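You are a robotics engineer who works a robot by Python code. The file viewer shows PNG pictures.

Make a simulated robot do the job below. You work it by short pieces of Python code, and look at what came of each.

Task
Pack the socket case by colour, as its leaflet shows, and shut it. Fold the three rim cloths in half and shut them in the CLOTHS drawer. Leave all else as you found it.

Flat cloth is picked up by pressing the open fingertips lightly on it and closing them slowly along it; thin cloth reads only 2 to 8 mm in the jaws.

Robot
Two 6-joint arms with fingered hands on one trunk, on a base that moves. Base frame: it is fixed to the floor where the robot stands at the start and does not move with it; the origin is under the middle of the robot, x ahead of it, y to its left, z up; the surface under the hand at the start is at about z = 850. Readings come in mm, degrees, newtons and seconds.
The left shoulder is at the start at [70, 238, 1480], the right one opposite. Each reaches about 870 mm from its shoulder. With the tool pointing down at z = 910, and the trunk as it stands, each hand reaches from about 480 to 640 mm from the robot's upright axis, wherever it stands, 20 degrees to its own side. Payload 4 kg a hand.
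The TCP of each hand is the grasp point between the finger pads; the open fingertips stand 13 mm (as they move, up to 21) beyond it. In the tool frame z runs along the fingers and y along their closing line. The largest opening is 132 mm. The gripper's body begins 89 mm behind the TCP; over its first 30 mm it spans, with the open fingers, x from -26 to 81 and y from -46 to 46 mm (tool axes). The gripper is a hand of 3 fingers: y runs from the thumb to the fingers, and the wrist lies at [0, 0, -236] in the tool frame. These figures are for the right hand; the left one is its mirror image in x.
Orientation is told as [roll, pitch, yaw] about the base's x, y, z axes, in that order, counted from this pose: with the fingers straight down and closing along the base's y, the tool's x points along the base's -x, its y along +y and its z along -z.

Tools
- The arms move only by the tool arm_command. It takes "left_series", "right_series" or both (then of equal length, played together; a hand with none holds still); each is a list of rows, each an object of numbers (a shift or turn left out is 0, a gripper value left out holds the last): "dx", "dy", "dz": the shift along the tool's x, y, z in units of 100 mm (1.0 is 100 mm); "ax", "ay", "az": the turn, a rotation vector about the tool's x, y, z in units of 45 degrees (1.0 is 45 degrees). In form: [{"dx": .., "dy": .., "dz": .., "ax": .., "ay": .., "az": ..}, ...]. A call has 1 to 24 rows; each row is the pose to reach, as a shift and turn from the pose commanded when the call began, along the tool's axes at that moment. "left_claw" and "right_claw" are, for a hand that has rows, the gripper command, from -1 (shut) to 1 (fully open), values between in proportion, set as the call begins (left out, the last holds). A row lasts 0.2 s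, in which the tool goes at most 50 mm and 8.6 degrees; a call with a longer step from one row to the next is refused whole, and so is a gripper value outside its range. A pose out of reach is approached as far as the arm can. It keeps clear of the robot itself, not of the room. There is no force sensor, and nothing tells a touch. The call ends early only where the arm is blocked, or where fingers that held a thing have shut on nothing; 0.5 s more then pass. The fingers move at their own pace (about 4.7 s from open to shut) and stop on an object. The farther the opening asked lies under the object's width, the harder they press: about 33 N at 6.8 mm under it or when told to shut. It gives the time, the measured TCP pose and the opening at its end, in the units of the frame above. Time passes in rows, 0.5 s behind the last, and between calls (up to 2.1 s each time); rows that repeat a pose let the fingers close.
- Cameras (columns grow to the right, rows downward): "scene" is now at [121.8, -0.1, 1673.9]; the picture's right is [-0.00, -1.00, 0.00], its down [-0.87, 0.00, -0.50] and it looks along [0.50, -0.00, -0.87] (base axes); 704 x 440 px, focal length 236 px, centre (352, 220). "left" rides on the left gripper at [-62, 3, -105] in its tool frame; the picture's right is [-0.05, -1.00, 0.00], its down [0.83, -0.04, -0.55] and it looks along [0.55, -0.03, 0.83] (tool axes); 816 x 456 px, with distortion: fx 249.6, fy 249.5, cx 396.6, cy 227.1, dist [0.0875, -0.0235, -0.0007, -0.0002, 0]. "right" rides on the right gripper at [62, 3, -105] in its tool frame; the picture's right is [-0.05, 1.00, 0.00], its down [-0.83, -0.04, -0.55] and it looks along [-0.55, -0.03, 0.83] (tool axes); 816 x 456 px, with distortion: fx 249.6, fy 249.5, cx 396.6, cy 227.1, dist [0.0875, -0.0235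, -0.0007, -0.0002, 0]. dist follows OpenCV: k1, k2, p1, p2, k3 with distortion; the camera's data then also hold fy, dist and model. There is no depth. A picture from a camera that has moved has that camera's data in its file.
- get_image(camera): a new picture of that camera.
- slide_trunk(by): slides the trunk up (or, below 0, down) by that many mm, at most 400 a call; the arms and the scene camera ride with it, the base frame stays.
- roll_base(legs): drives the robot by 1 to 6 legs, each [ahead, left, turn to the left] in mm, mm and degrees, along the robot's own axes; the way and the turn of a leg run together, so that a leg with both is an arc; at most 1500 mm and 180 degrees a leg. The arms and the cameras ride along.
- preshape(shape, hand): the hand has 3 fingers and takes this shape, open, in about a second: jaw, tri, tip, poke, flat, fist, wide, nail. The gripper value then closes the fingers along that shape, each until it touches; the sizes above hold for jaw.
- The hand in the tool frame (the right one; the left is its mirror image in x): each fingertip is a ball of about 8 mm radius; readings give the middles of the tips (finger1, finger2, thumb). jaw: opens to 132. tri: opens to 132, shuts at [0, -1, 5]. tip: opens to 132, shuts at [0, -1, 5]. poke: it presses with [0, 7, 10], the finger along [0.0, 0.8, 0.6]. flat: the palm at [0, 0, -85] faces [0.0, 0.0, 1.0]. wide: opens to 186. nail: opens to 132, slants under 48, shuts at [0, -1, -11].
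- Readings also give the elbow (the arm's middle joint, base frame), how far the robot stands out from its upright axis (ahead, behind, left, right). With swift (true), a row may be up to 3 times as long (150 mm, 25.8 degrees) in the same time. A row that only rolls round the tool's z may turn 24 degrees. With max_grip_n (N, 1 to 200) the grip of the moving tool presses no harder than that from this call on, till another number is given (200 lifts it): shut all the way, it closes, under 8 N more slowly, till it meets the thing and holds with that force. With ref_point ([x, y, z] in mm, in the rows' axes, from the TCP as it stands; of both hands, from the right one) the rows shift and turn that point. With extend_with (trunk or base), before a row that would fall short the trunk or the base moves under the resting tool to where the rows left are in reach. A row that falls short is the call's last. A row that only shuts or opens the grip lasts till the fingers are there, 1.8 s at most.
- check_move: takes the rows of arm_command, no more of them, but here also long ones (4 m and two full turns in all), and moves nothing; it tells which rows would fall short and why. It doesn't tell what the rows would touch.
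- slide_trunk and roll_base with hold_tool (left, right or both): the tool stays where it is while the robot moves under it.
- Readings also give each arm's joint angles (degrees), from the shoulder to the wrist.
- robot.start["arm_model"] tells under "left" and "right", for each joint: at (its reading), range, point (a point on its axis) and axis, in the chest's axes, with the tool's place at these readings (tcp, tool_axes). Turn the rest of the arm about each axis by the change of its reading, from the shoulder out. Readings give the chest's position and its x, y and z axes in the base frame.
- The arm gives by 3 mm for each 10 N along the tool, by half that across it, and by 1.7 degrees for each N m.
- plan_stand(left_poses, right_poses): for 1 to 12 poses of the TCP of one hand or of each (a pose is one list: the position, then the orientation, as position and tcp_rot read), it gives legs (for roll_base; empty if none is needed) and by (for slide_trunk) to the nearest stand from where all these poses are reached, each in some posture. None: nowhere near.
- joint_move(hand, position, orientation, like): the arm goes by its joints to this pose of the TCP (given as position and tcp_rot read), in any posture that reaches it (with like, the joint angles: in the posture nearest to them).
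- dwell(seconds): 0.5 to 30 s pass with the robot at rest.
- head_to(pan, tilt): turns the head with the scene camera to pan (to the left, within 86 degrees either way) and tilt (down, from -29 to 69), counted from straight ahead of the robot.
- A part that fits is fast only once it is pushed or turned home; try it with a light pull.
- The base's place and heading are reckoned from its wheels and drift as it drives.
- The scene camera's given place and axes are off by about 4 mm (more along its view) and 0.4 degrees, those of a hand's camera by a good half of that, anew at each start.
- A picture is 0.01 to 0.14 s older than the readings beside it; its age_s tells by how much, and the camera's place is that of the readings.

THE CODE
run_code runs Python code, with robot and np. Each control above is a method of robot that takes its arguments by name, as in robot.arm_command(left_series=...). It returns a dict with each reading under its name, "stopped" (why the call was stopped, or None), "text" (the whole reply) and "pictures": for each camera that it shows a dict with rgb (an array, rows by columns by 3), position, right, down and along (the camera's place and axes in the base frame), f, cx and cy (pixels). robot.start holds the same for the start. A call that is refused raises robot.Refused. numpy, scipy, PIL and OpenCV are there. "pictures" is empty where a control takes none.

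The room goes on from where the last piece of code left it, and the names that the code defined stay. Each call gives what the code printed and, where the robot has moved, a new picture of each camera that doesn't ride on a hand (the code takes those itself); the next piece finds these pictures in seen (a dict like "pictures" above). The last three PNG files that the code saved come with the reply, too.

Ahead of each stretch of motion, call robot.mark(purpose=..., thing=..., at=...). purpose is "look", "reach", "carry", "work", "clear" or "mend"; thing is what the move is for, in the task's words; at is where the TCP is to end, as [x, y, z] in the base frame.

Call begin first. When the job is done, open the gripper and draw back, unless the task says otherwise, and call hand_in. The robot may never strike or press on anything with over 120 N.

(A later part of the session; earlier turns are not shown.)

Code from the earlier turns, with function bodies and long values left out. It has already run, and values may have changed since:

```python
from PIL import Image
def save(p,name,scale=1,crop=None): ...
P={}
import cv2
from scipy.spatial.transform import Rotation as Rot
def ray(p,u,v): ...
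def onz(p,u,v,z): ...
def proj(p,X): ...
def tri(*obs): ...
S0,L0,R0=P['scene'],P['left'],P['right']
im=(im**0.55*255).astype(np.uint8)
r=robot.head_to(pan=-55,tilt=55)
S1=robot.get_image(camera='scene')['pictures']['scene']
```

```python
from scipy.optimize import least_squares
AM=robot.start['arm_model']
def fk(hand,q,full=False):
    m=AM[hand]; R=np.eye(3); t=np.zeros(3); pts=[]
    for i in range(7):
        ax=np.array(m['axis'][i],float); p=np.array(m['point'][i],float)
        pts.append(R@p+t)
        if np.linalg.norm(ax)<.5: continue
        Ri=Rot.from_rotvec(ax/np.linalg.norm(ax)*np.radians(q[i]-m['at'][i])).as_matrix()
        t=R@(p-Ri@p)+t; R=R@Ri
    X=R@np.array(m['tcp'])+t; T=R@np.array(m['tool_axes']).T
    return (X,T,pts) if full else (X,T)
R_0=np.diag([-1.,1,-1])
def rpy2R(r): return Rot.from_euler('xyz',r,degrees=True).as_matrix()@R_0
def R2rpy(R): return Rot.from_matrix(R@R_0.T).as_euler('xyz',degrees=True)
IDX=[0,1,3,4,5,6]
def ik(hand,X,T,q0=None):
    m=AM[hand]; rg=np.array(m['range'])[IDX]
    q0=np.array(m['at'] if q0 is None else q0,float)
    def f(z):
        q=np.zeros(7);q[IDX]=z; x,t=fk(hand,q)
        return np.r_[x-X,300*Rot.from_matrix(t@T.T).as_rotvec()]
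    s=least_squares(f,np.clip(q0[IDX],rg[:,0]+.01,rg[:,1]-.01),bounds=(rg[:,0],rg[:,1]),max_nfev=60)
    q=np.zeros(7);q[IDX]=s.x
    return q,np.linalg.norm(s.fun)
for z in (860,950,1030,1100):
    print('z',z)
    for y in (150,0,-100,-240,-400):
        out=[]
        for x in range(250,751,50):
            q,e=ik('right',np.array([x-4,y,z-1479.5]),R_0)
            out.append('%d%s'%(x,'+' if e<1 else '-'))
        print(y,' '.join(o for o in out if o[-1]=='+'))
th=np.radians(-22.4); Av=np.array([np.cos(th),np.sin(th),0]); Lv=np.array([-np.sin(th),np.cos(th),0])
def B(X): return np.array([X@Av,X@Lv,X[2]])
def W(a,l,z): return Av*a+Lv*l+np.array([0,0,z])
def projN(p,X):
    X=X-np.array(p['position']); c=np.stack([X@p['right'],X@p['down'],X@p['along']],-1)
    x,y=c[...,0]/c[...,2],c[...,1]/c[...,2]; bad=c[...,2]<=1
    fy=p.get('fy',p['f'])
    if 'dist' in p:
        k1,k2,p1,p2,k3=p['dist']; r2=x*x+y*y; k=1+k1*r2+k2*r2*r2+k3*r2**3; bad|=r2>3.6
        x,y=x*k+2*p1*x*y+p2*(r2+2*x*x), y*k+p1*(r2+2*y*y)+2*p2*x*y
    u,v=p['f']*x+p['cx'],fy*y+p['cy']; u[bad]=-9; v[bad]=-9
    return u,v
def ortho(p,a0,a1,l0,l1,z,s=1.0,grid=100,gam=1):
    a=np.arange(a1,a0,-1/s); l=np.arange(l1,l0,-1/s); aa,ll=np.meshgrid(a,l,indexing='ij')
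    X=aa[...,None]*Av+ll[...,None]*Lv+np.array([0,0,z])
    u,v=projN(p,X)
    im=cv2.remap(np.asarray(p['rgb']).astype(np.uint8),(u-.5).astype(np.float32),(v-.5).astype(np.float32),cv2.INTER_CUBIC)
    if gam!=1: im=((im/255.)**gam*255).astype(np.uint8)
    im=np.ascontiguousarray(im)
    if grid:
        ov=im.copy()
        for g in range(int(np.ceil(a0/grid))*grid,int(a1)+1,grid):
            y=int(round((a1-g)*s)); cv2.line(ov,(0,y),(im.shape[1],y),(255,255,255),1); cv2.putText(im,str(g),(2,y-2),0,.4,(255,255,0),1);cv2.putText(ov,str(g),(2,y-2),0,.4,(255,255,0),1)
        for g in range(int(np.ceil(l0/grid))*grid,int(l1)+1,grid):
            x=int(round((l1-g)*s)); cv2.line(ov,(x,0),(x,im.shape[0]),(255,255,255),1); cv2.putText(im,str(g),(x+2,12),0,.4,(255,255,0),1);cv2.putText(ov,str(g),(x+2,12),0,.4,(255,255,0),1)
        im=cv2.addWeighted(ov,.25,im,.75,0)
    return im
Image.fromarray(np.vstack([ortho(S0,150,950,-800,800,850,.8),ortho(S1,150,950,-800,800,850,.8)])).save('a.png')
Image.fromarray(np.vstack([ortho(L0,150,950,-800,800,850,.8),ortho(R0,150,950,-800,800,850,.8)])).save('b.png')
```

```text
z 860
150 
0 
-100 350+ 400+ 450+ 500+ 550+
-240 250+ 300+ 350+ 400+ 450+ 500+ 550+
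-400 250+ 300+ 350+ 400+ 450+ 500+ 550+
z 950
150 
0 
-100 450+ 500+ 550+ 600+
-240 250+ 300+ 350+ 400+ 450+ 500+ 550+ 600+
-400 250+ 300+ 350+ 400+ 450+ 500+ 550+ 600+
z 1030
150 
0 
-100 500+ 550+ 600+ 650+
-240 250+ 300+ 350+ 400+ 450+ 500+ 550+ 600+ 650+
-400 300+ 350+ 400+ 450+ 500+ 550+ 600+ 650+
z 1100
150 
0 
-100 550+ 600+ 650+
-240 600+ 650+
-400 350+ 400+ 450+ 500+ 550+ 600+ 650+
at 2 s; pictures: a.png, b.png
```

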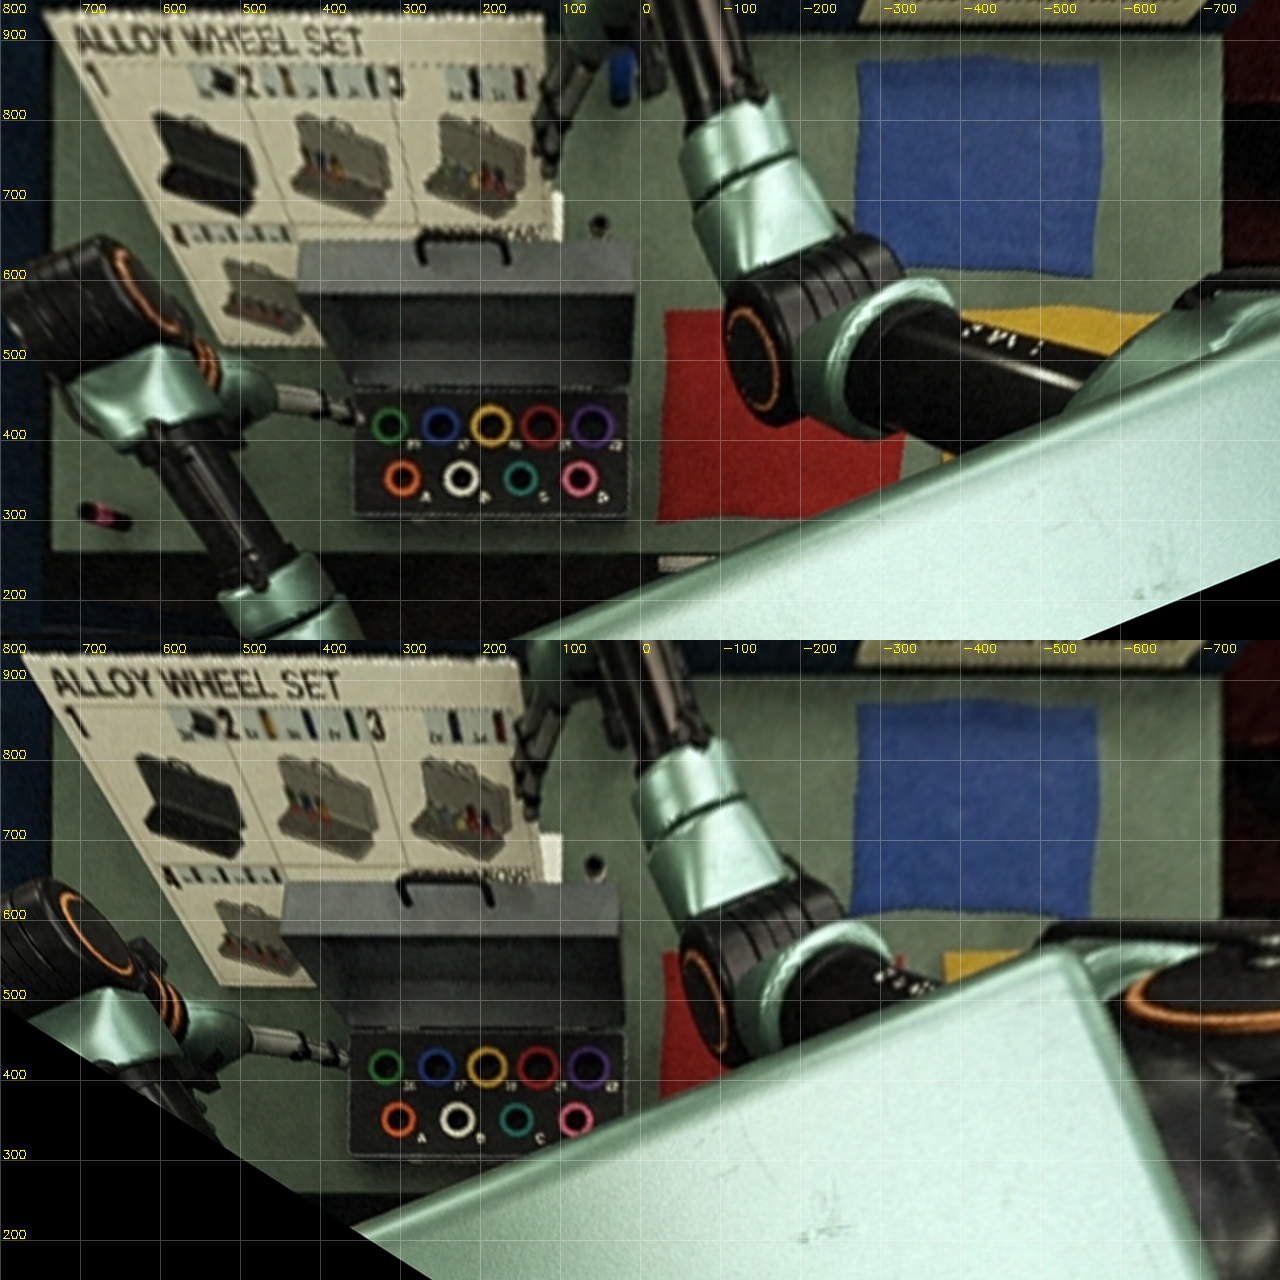

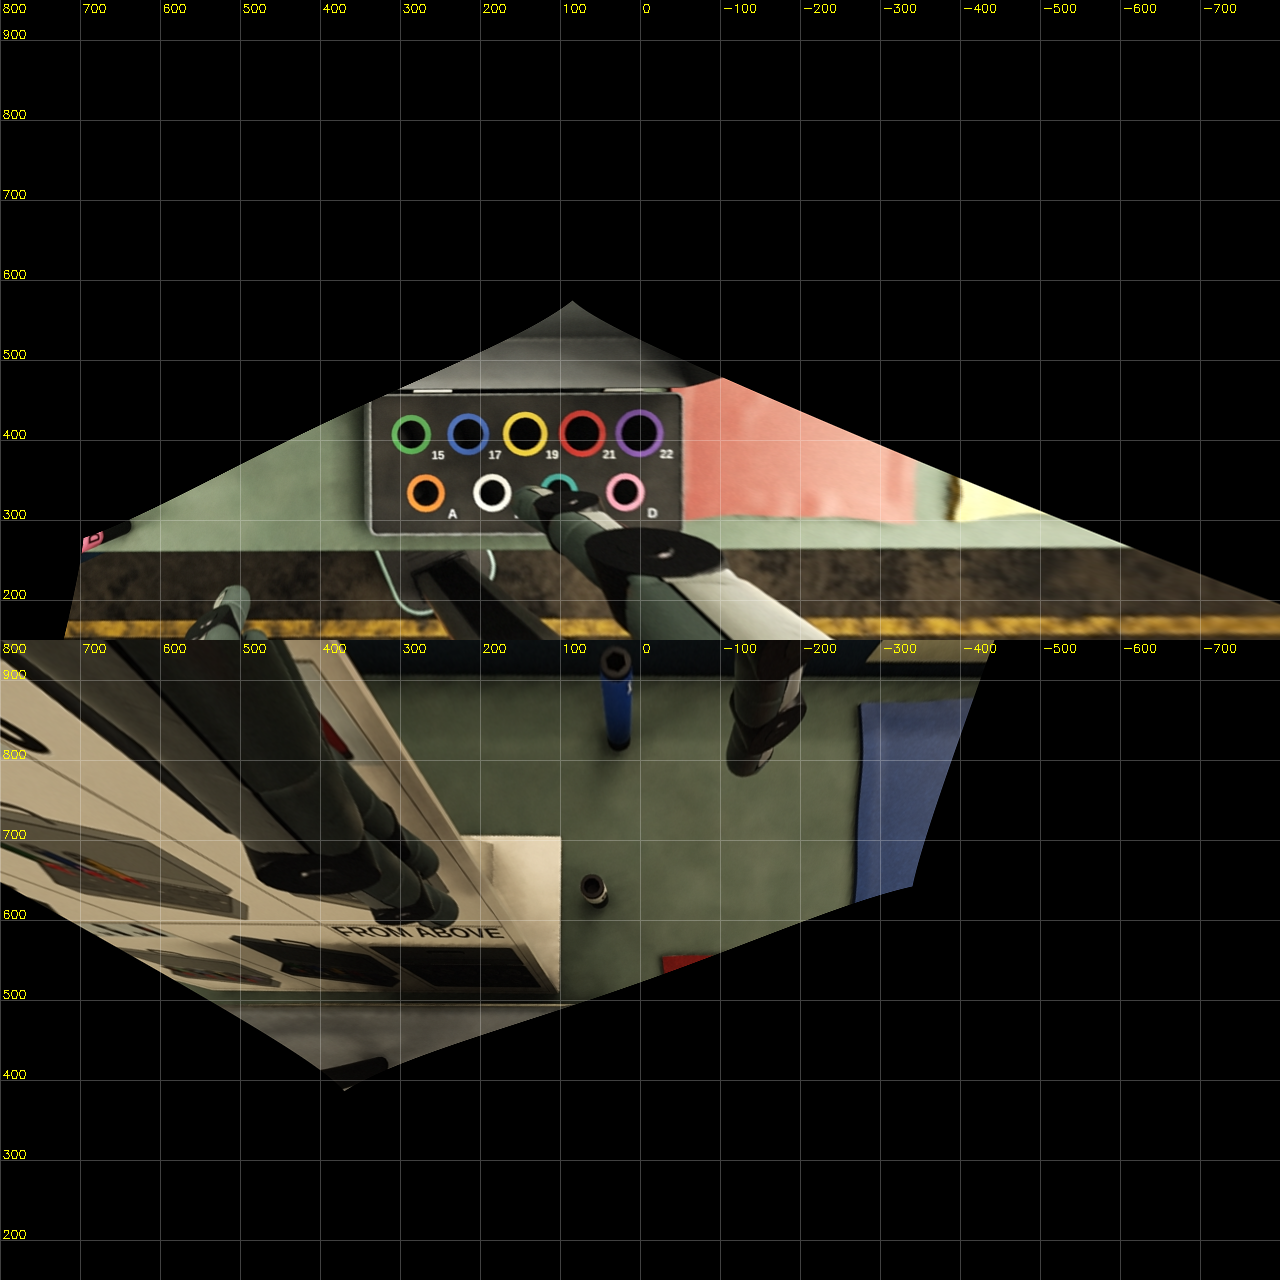

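```python
from scipy.spatial.transform import Slerp
ST={}; CMD={}
def upd(r):
    for k,v in r.items():
        if k not in('pictures','text'): ST[k]=v
    return r
upd(r)
def meas(h): return np.array(ST[h+'_position'],float),rpy2R(ST[h+'_tcp_rot'])
def cur(h): return CMD.get(h) or meas(h)
def resync(): CMD.clear()
def rep(hands=('left','right')):
    print('t',ST['time'],'stopped',ST['stopped'],'base',ST['robot x, y, heading'],'chest z',ST['chest position'][2])
    for h in hands: print(' ',h,'B',B(np.array(ST[h+'_position'])),'rot',ST[h+'_tcp_rot'],'w',ST[h+'_grip_width'],'q',ST[h+'_joint angles'])
def interp(p,q,t):
    return p[0]+(q[0]-p[0])*t, Rot.from_rotvec(Rot.from_matrix(q[1]@p[1].T).as_rotvec()*t).as_matrix()@p[1]
def pdist(p,q): return np.linalg.norm(q[0]-p[0]),np.degrees(Rot.from_matrix(q[1]@p[1].T).magnitude())
def path(start,wps,v=42,w=7.8,blend=40,n=None):
    # wps: (pos,R) or (pos,R,v); corners rounded by blend mm
    pts=[start]+[(np.array(x[0],float),x[1]) for x in wps]; vs=[x[2] if len(x)>2 else v for x in wps]
    dense=[pts[0]]; sp=[]
    prev=pts[0]
    for i in range(1,len(pts)):
        if i<len(pts)-1 and blend>0:
            d0=max(pdist(pts[i-1],pts[i])[0],1e-6); d1=max(pdist(pts[i],pts[i+1])[0],1e-6)
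            a=interp(pts[i],pts[i-1],min(.45,blend/d0)); b=interp(pts[i],pts[i+1],min(.45,blend/d1))
            for t in np.linspace(0,1,21)[1:]: dense.append(interp(prev,a,t)); sp.append(vs[i-1])
            for t in np.linspace(0,1,13)[1:]: dense.append(interp(interp(a,pts[i],t),interp(pts[i],b,t),t)); sp.append(vs[i-1]*(1-t)+vs[i]*t)
            prev=b
        else:
            for t in np.linspace(0,1,21)[1:]: dense.append(interp(prev,pts[i],t)); sp.append(vs[i-1])
            prev=pts[i]
    s=[0]
    for i in range(1,len(dense)):
        d,a=pdist(dense[i-1],dense[i]); s.append(s[-1]+max(d/sp[i-1],a/w,1e-9))
    s=np.array(s); T=s[-1]
    if n is None: n=max(1,int(np.ceil(T+(1.0 if T>1.2 else 0))))
    wt=np.ones(n)
    if n>2 and n>=T+1: wt[0]=wt[-1]=.5
    ss=np.cumsum(wt)/wt.sum()*T
    out=[]
    for x in ss:
        i=min(max(np.searchsorted(s,x),1),len(s)-1); out.append(interp(dense[i-1],dense[i],min(1,(x-s[i-1])/(s[i]-s[i-1]))))
    return out
def rows(start,poses):
    o=[]
    for p,R in poses:
        d=start[1].T@(p-start[0])/100; a=Rot.from_matrix(start[1].T@R).as_rotvec(degrees=True)/45
        o.append(dict(dx=float(d[0]),dy=float(d[1]),dz=float(d[2]),ax=float(a[0]),ay=float(a[1]),az=float(a[2])))
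    return o
def claw(wd): return float(np.clip(wd/66-1,-1,1))
PIC={}
def play(seq,claws={},**kw):
    n=max(len(s) for s in seq.values())
    seq={h:list(s)+[s[-1]]*(n-len(s)) for h,s in seq.items()}
    nch=int(np.ceil(n/24)); sz=int(np.ceil(n/nch))
    for i in range(0,n,sz):
        a=dict(kw)
        for h,s in seq.items():
            a[h+'_series']=rows(cur(h),s[i:i+sz])
            if h in claws and i==0: a[h+'_claw']=claws[h]
        r=upd(robot.arm_command(**a))
        for h,s in seq.items(): CMD[h]=s[i:i+sz][-1]
        if r['stopped']:
            print('STOPPED',r['stopped']); print(r['text'][:600]); resync(); return r
    for h in seq:
        e=pdist(CMD[h],meas(h))
        if e[0]>2 or e[1]>1: print('off',h,'dB',B(meas(h)[0]-CMD[h][0]),'ang %.1f'%e[1])
    return r
def go(h,wps,width=None,hold=0,v=42,w=7.8,blend=40,**kw):
    ps=path(cur(h),wps,v,w,blend); ps+=[ps[-1]]*hold
    return play({h:ps},{} if width is None else {h:claw(width)},**kw)
def chk(h,wps,**k):
    ps=path(cur(h),wps,**k)
    if len(ps)>24: ps=[ps[int(i)] for i in np.linspace(0,len(ps)-1,24)]
    r=robot.check_move(**{h+'_series':rows(cur(h),ps)}); print(r['text'][:700]); return r
def pic(c):
    p=robot.get_image(camera=c)['pictures'][c]; PIC[c]=p; return p
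def base(legs,**k):
    r=upd(robot.roll_base(legs=legs,**k)); resync(); return r
def mark(p,t,at): robot.mark(purpose=p,thing=t,at=[float(x) for x in at])
mark("look","sockets and the CLOTHS drawer",[450,-300,1040])
go('right',[((545,-275,1065),R_0),((430,-300,1040),R_0)])
rep()
mark("look","sockets and the CLOTHS drawer",W(0,-300,1040))
base([[-420,80,-22.4]])
upd(robot.head_to(pan=0,tilt=50))
rep()
S2=pic('scene'); save(S2,'s.png',2.5)
```

```text
off right dB [-1.8 -1.3  0.3] ang 0.1
t 3.9 stopped None base [1.1, 0.7, 0.2] chest z 1479.5
  left B [ 330.6  359.8 1029. ] rot [0.0, 0.1, 0.1] w 131.8 q [7.3, -6.7, 0.0, 106.4, -7.2, -113.5, 88.0]
  right B [ 510.  -114.8 1040.3] rot [0.1, 0.0, 0.0] w 131.8 q [5.0, 15.1, 0.0, 110.1, 16.6, -114.2, -84.3]
t 8.7 stopped None base [-387.0, 159.0, -22.3] chest z 1479.5
  left B [  26.2  203.9 1028.8] rot [0.0, 0.1, -22.4] w 131.8 q [7.2, -6.7, 0.0, 106.5, -7.2, -113.5, 88.0]
  right B [  10.5 -303.5 1040.6] rot [0.1, 0.0, -22.5] w 131.8 q [4.8, 15.2, 0.0, 110.3, 16.8, -114.3, -84.2]
at 9 s; pictures: scene, s.png
```

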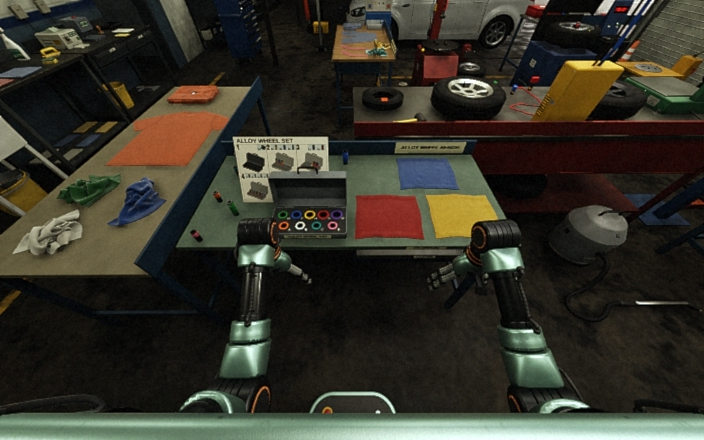

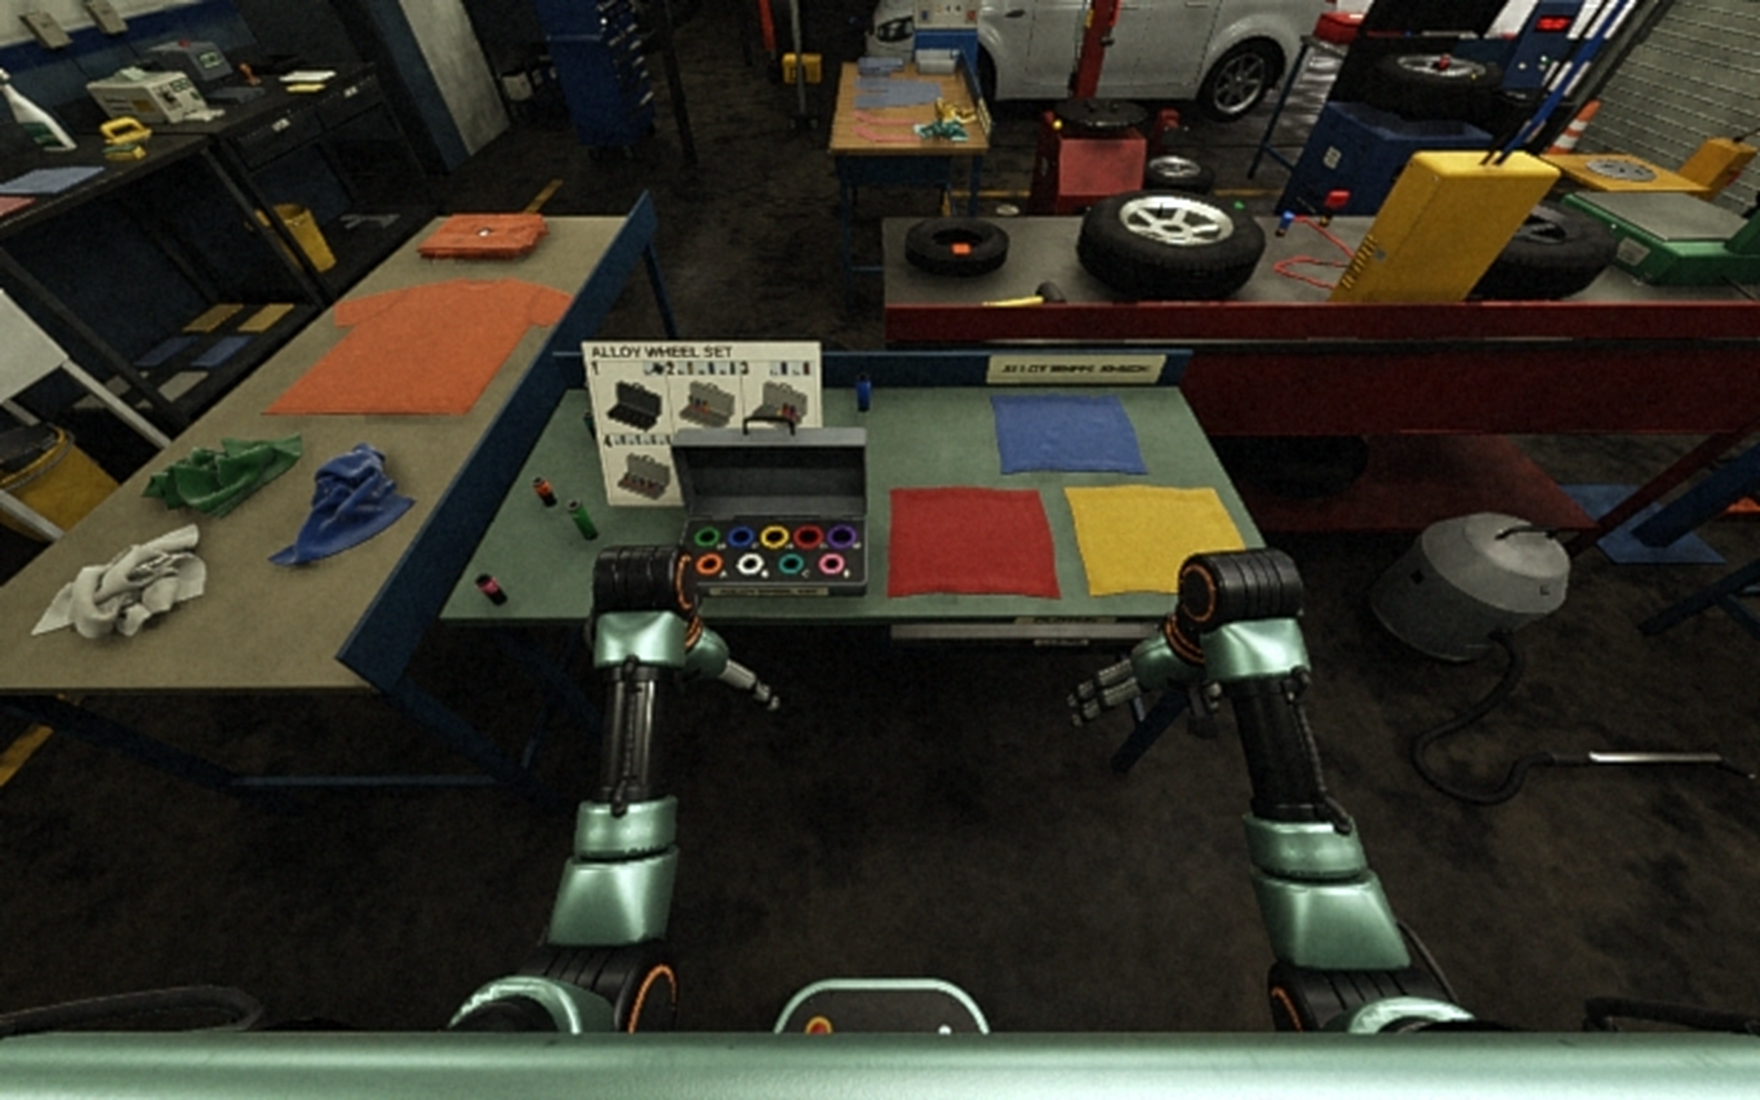

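```python
R2=pic('right'); L2=pic('left')
save(S2,'a.png',7,(165,125,365,260)); save(S2,'b.png',7,(335,135,535,275))
im=np.asarray(R2['rgb']).astype(float)/255
Image.fromarray((im**0.7*255).astype(np.uint8)).rotate(180).resize((1632,912),Image.LANCZOS).save('r.png')
```

```text
at 9 s; pictures: a.png, b.png, r.png
```

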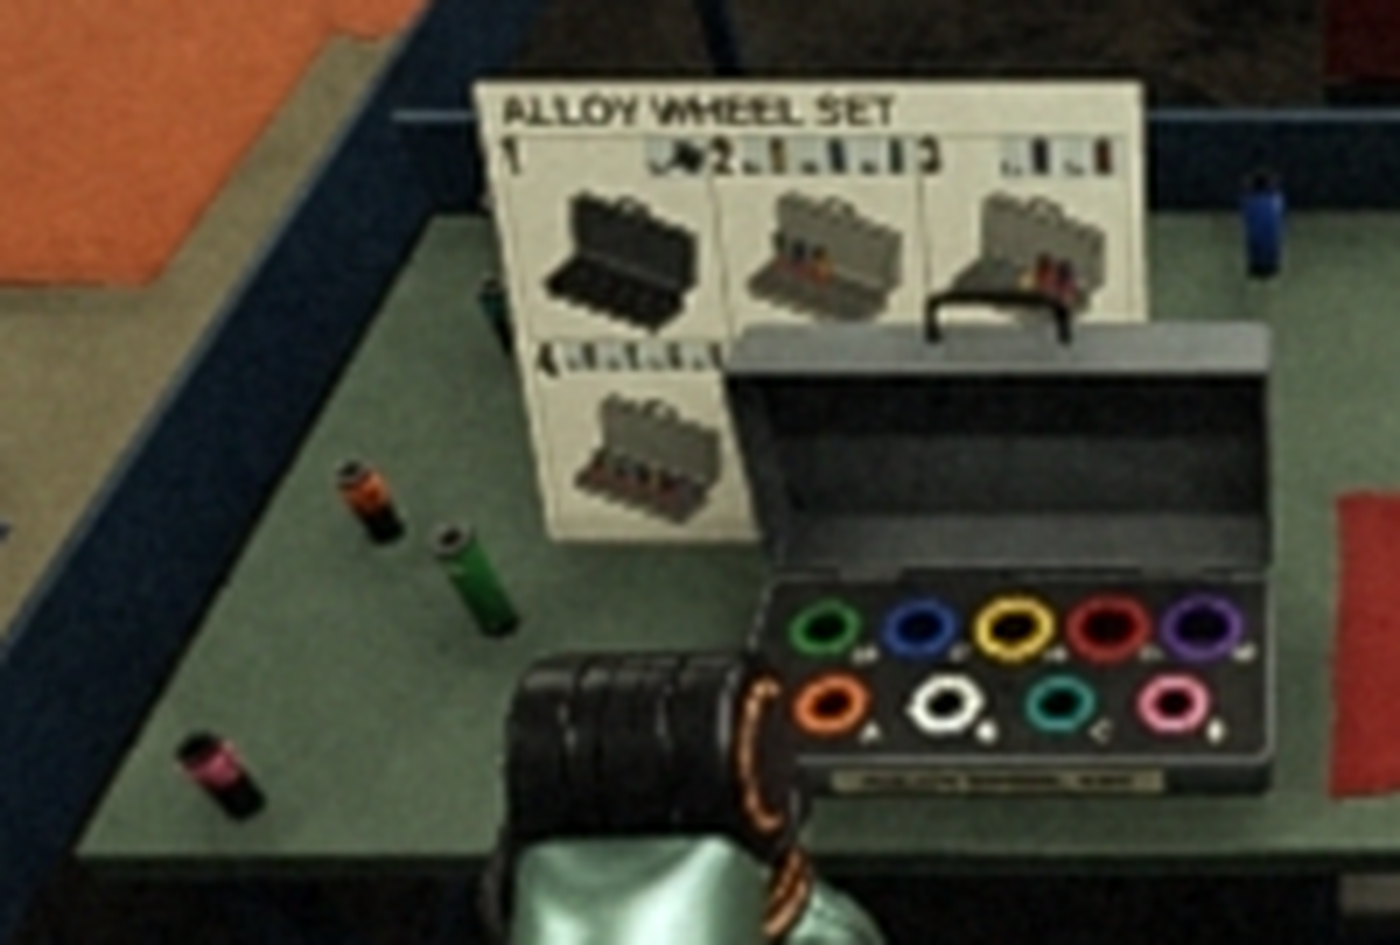

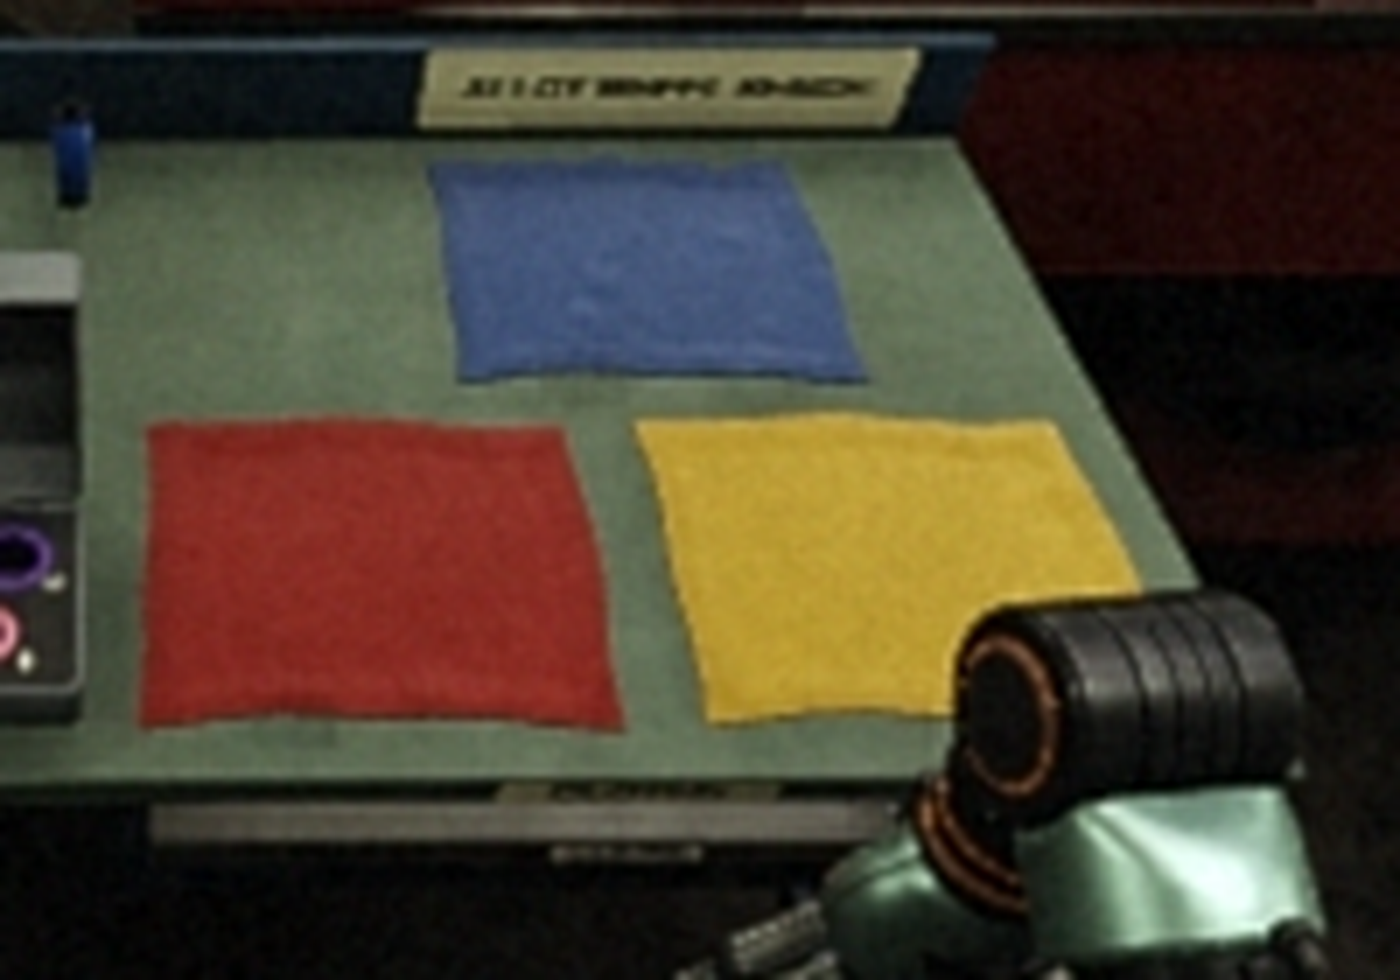

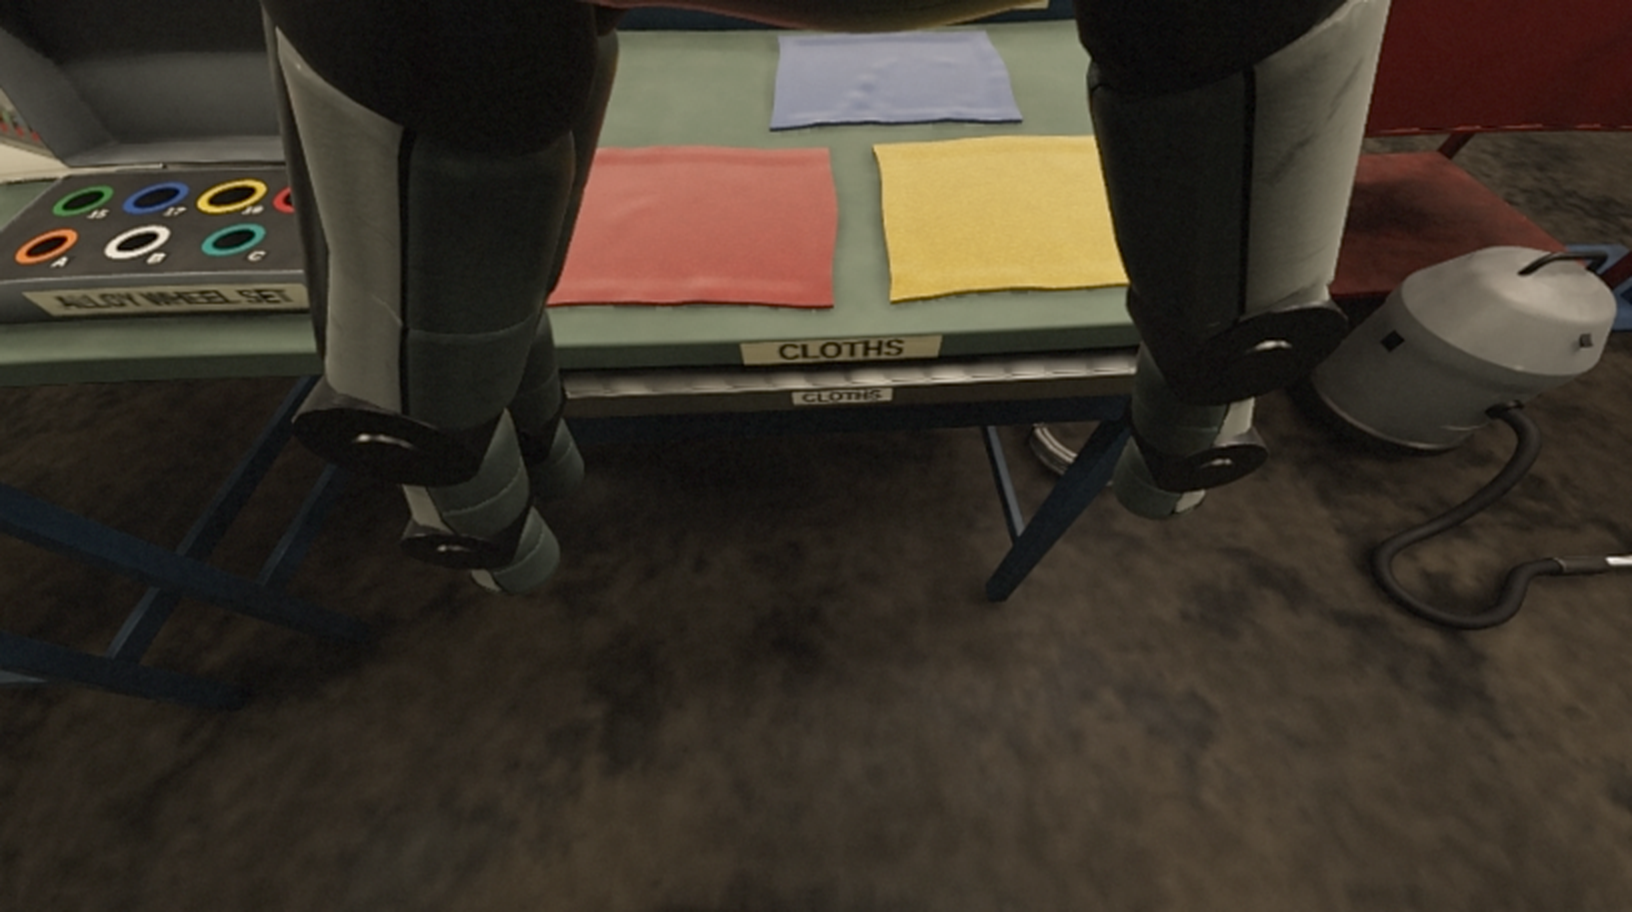

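```python
def ca(u,v): return 165+u/7,125+v/7
for n,(u,v,z) in dict(pinkb=(244,803,850),pinkt=(198,745,915),greenb=(500,622,850),greent=(452,540,935),orb=(385,530,850),ort=(352,472,915),tealt=(490,290,915),yt=(490,203,935),bluet=(1262,185,935),blueb=(1263,266,850),leafTL=(474,82,1119),leafTR=(1143,80,1119),leafBL=(548,542,850),FL=(75,857,850),BL=(432,215,850),back=(395,116,950)).items():
    print(n,B(onz(S2,*ca(u,v),z)))
for n,(u,v) in dict(green=(824,628),purple=(1202,627),orange=(830,705),pink=(1174,703)).items(): print(n,B(onz(S2,*ca(u,v),888)))
print('tbl',B(onz(S2,338/2.5,658/2.5,960)),B(onz(S2,385/2.5,688/2.5,850)),B(onz(S2,648/2.5,190/2.5,960)))
print('back top',tri((S2,*ca(395,116)),(S0,180+519/5,100+78/5)), B(tri((S2,*ca(395,116)),(S0,180+519/5,100+78/5))[0]))
print('leafTL',B(tri((S2,*ca(474,82)),(S0,270+134/8,115+101/8))[0]))
for u,v in [(895,460),(940,650),(1000,870)]:
    o,d=ray(L0,u/2,v/2); X=o+d*(0-o[1])/d[1]; print('col',X)
for u,v in [(785,440),(975,470),(830,505)]: print('plate',onz(L0,u/2,v/2,250))
print('basefront',B(onz(S2,882/2.5,980/2.5,250))-B(np.array([-387,159,0.])), B(onz(S2,780/2.5,1030/2.5,250)))
save(L2,'l.png',2)
```

```text
pinkb [303.1 652.  850. ]
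pinkt [298.7 644.9 915. ]
greenb [451.3 540.5 850. ]
greent [445.5 537.  935. ]
orb [538.1 648.8 850. ]
ort [528.8 639.7 915. ]
tealt [725.5 608.9 915. ]
yt [807.2 627.  935. ]
bluet [829.6  31.5 935. ]
blueb [840.9  32.8 850. ]
leafTL [ 669.9  523.8 1119. ]
leafTR [ 671.2  100.3 1119. ]
leafBL [526. 530. 850.]
FL [263.8 737.3 850. ]
BL [913.5 742.3 850. ]
back [904.1 728.  950. ]
green [412.2 306.5 888. ]
purple [412.5  64.2 888. ]
orange [349.2 291.1 888. ]
pink [350.3  79.1 888. ]
tbl [126.8 749.8 960. ] [136.6 760.6 850. ] [1850.2  749.1  960. ]
back top (array([1122.5,  327.8,  942.8]), [3.1, 3.1]) [912.9 730.8 942.8]
leafTL [ 663.9  519.3 1121.8]
col [  7.9   0.  393.4]
col [-31.9   0.  748.3]
col [-39.8   0.  954.9]
plate [-50.6 196.6 250. ]
plate [-105.2 -215.5  250. ]
plate [-220.2   86.1  250. ]
basefront [227.6  -6.4 250. ] [-266.9  186.   250. ]
at 9 s; pictures: l.png
```

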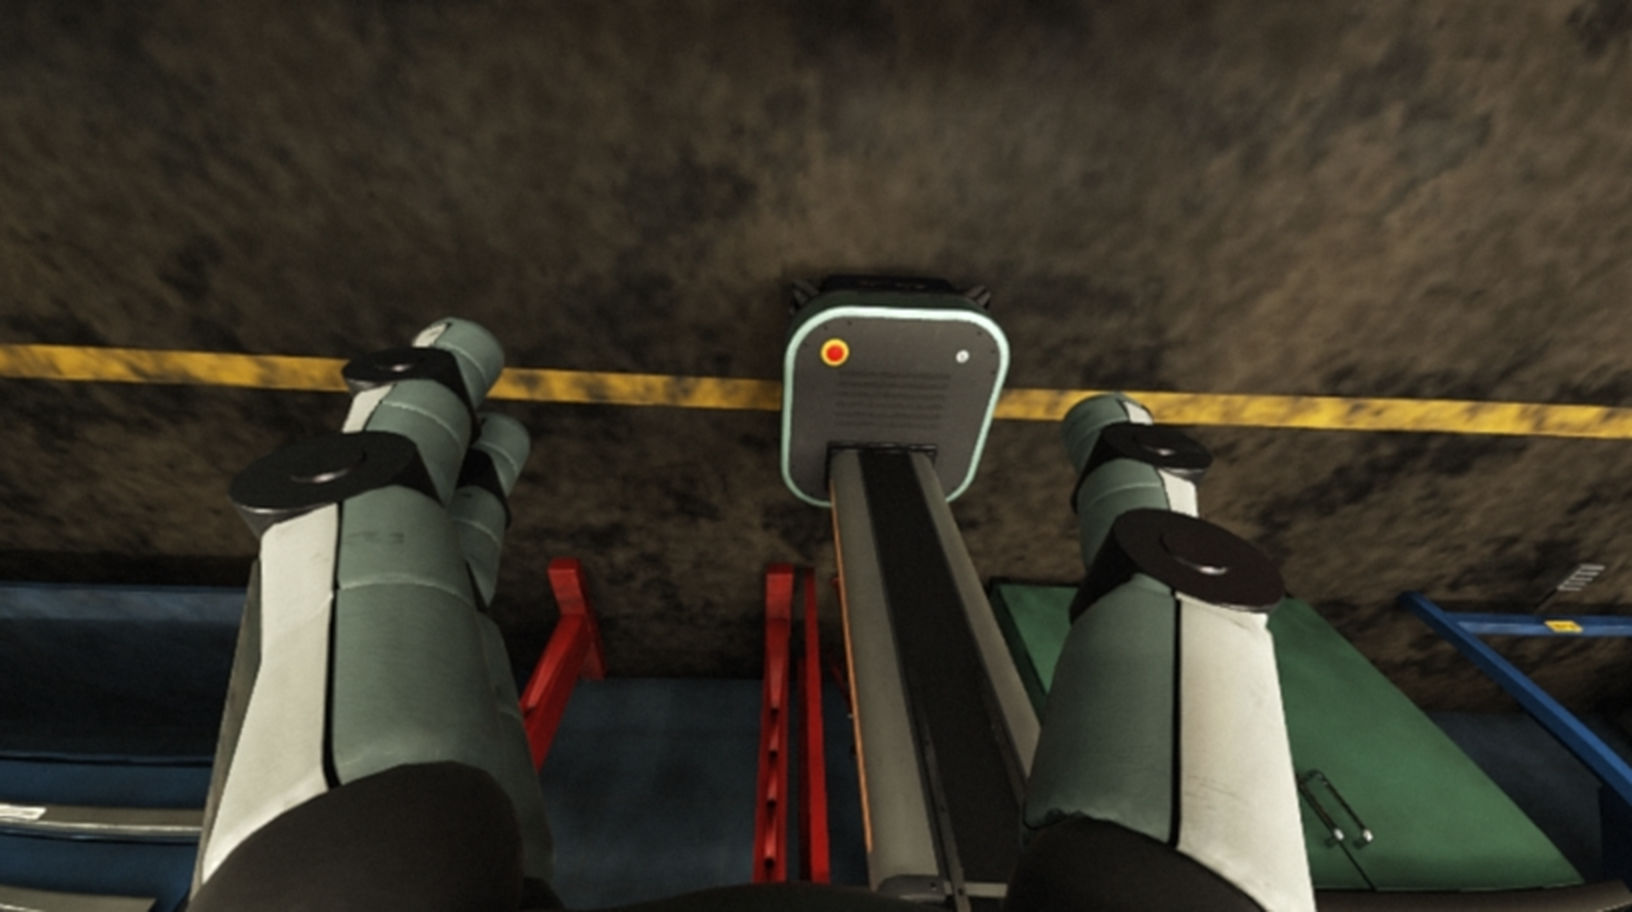

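```python
def RB(yaw,pitch=0,roll=0):
    # tool orientation: yaw about vertical relative to the bench; pitch>0 fingers point ahead (bench); roll>0 fingers point left
    return Rot.from_euler('z',-22.4,degrees=True).as_matrix()@Rot.from_euler('y',-pitch,degrees=True).as_matrix()@Rot.from_euler('x',roll,degrees=True).as_matrix()@Rot.from_euler('z',yaw,degrees=True).as_matrix()@R_0
def standB():
    x,y,h=ST['robot x, y, heading']; b=B(np.array([x,y,0.])); return b[0],b[1],h+22.4
def ikB(hand,stand,p,R,chestz=None,q0=None,show=False):
    a,l,h=stand; cz=ST['chest position'][2] if chestz is None else chestz
    Rz=Rot.from_euler('z',h-22.4,degrees=True).as_matrix(); Rc=Rz@Rot.from_euler('y',0.15,degrees=True).as_matrix()
    c=W(a,l,cz)+Rz@np.array([2.8,0,0])
    q,e=ik(hand,Rc.T@(W(*p)-c),Rc.T@R,ST[hand+'_joint angles'] if q0 is None else q0)
    X,T,pts=fk(hand,q,True)
    if show: print(hand,np.array(p,float),'q',q,'err %.1f'%e,'elbow',B(Rc@pts[3]+c),'wrist',B(Rc@pts[5]+c))
    return q,e
def relchk(hand,stand,poses):
    # check poses as if the robot stood at 'stand'
    a,l,h=stand; a0,l0,h0=standB(); D=Rot.from_euler('z',h0-h,degrees=True).as_matrix()
    ps=[(W(a0,l0,0)+D@(W(*p)-W(a,l,0)),D@R) for p,R in poses]
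    r=robot.check_move(**{hand+'_series':rows(cur(hand),ps)}); print(r['text'][:500])
st=(40,130,0)
ps=[((447,539,1010),RB(-90)),((447,539,920),RB(-90)),((447,539,1000),RB(-90)),((406,300,1000),RB(-90)),((406,300,925),RB(-90))]
for p,R in ps: ikB('left',st,p,R,show=True)
relchk('left',st,ps)
print(standB())
```

```text
left [ 447.  539. 1010.] q [ -1.6  37.4   0.  102.4  37.8 -98.2   7.6] err 0.0 elbow [ 131.7  562.3 1224.6] wrist [ 446.9  539.  1246.4]
left [447. 539. 920.] q [ -1.1  28.4   0.   88.2  28.4 -87.3  -0.8] err 0.0 elbow [ 133.3  520.1 1197.4] wrist [ 446.9  538.9 1156.4]
left [ 447.  539. 1000.] q [ -1.7  36.3   0.  101.1  36.6 -97.2   6.6] err 0.0 elbow [ 131.   557.4 1220.8] wrist [ 446.9  539.  1236.4]
left [ 406.  300. 1000.] q [  -7.9  -18.7    0.   115.5  -19.3 -106.3   -8.2] err 0.0 elbow [  97.1  265.2 1175. ] wrist [ 405.9  299.9 1236.4]
left [406. 300. 925.] q [ -9.1 -14.2   0.  103.5 -14.1 -94.   -3.3] err 0.0 elbow [  89.4  289.  1168.4] wrist [ 405.9  299.9 1161.4]
left hand would fall short: row 4, 5 (row 4: the arm would meet the robot's body; short by 29.0 mm and 0.0 degrees; no clear posture reaches the last pose from here; it does with the base -100.0 mm ahead and 0.0 to the left; it does with the tool turned by [-14.0, -6.0, 0.0] degrees about the base axes; with extend_with the robot looks for a place from which the rows are in reach)
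left fingertips at the last pose, as now bent (base frame): [[79.0, 139.0, 921.0], [88.0, 161.0, 921.0], [-54.0, 207
(np.float64(-418.3895048476587), np.float64(-0.47141630319828287), 0.09999999999999787)
at 9 s; pictures: scene
```

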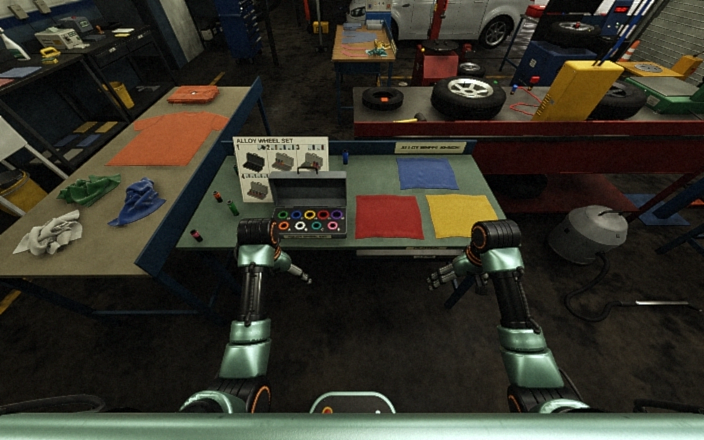

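```python
def okrel(hand,poses):
    a0,l0,h0=standB(); D=Rot.from_euler('z',h0,degrees=True).as_matrix()
    ps=[(W(a0,l0,0)+D@W(*p),D@R) for p,R in poses]
    r=robot.check_move(**{hand+'_series':rows(cur(hand),ps)}); return r
r=okrel('left',[((450,250,925),RB(-90))]); print({k:v for k,v in r.items() if k not in ST and k!='pictures'})
for z in (925,1010):
    print('z',z)
    for y in (100,140,180,220,260,340,420,500,580):
        print(y,[x for x in range(200,701,50) if 'fall short' not in okrel('left',[((x,y,z),RB(-90))])['text']])
```

```text
{'text': 'every row is in reach\nleft fingertips at the last pose, as now bent (base frame): [[187.0, 181.0, 921.0], [197.0, 204.0, 921.0], [54.0, 249.0, 922.0]]', 'every row is in reach': '', 'left fingertips at the last pose, as now bent (base frame)': [[187.0, 181.0, 921.0], [197.0, 204.0, 921.0], [54.0, 249.0, 922.0]]}
z 925
100 []
140 [600]
180 [450, 500, 550, 600]
220 [200, 250, 300, 350, 400, 450, 500, 550, 600]
260 [200, 250, 300, 350, 400, 450, 500, 550, 600]
340 [200, 250, 300, 350, 400, 450, 500, 550, 600]
420 [200, 250, 300, 350, 400, 450, 500, 550]
500 [200, 250, 300, 350, 400, 450, 500, 550]
580 [250, 300, 350, 400, 450, 500]
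z 1010
100 []
140 [600, 650]
180 [500, 550, 600, 650]
220 [250, 300, 350, 400, 450, 500, 550, 600, 650]
260 [200, 250, 300, 350, 400, 450, 500, 550, 600, 650]
340 [200, 250, 300, 350, 400, 450, 500, 550, 600, 650]
420 [300, 350, 400, 450, 500, 550, 600]
500 [350, 400, 450, 500, 550, 600]
580 [350, 400, 450, 500, 550]
at 9 s; pictures: scene
```

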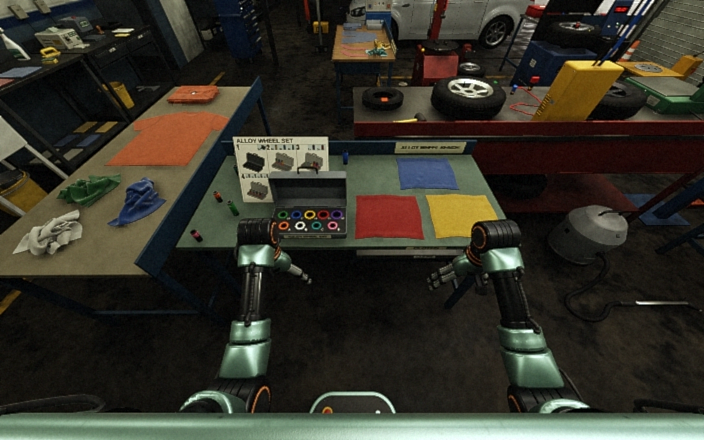

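```python
def rel(p,R):
    a0,l0,h0=standB(); D=Rot.from_euler('z',h0,degrees=True).as_matrix()
    return (W(a0,l0,0)+D@W(*p),D@R)
def leg_to(a,l,h=0,frm=None):
    a0,l0,h0=standB() if frm is None else frm
    dh=np.radians(h-h0); m=np.radians(h0)+dh/2; k=1 if abs(dh)<1e-6 else (dh/2)/np.sin(dh/2)
    d=np.array([a-a0,l-l0]); c,s=np.cos(m),np.sin(m)
    return [float(k*(c*d[0]+s*d[1])),float(k*(-s*d[0]+c*d[1])),float(h-h0)]
def drive(*stands,**k):
    legs=[];frm=standB()
    for s in stands: legs.append(leg_to(*s,frm=frm)); frm=s
    r=base(legs,**k); print('stand',np.array(standB()),r['stopped']); return r
mark("reach","green socket 15",W(447,539,1005))
go('left',[rel((417,479,1005),RB(-90))],width=64)
drive((30,60,0))
rep()
L3=pic('left'); S3=pic('scene'); save(L3,'l.png',2); save(S3,'s.png',2.5)
```

```text
stand [19.3 53.5  0. ] None
t 15.8 stopped None base [38.2, 42.1, -22.4] chest z 1479.5
  left B [ 432.8  535.8 1004.8] rot [-0.2, -0.2, -112.2] w 64.4 q [-1.2, 46.8, 0.0, 92.7, 47.0, -90.7, 2.2]
  right B [ 447.2 -246.  1040.6] rot [0.0, 0.0, -22.4] w 131.8 q [4.9, 15.2, 0.0, 110.2, 16.7, -114.2, -84.2]
at 16 s; pictures: scene, l.png, s.png
```

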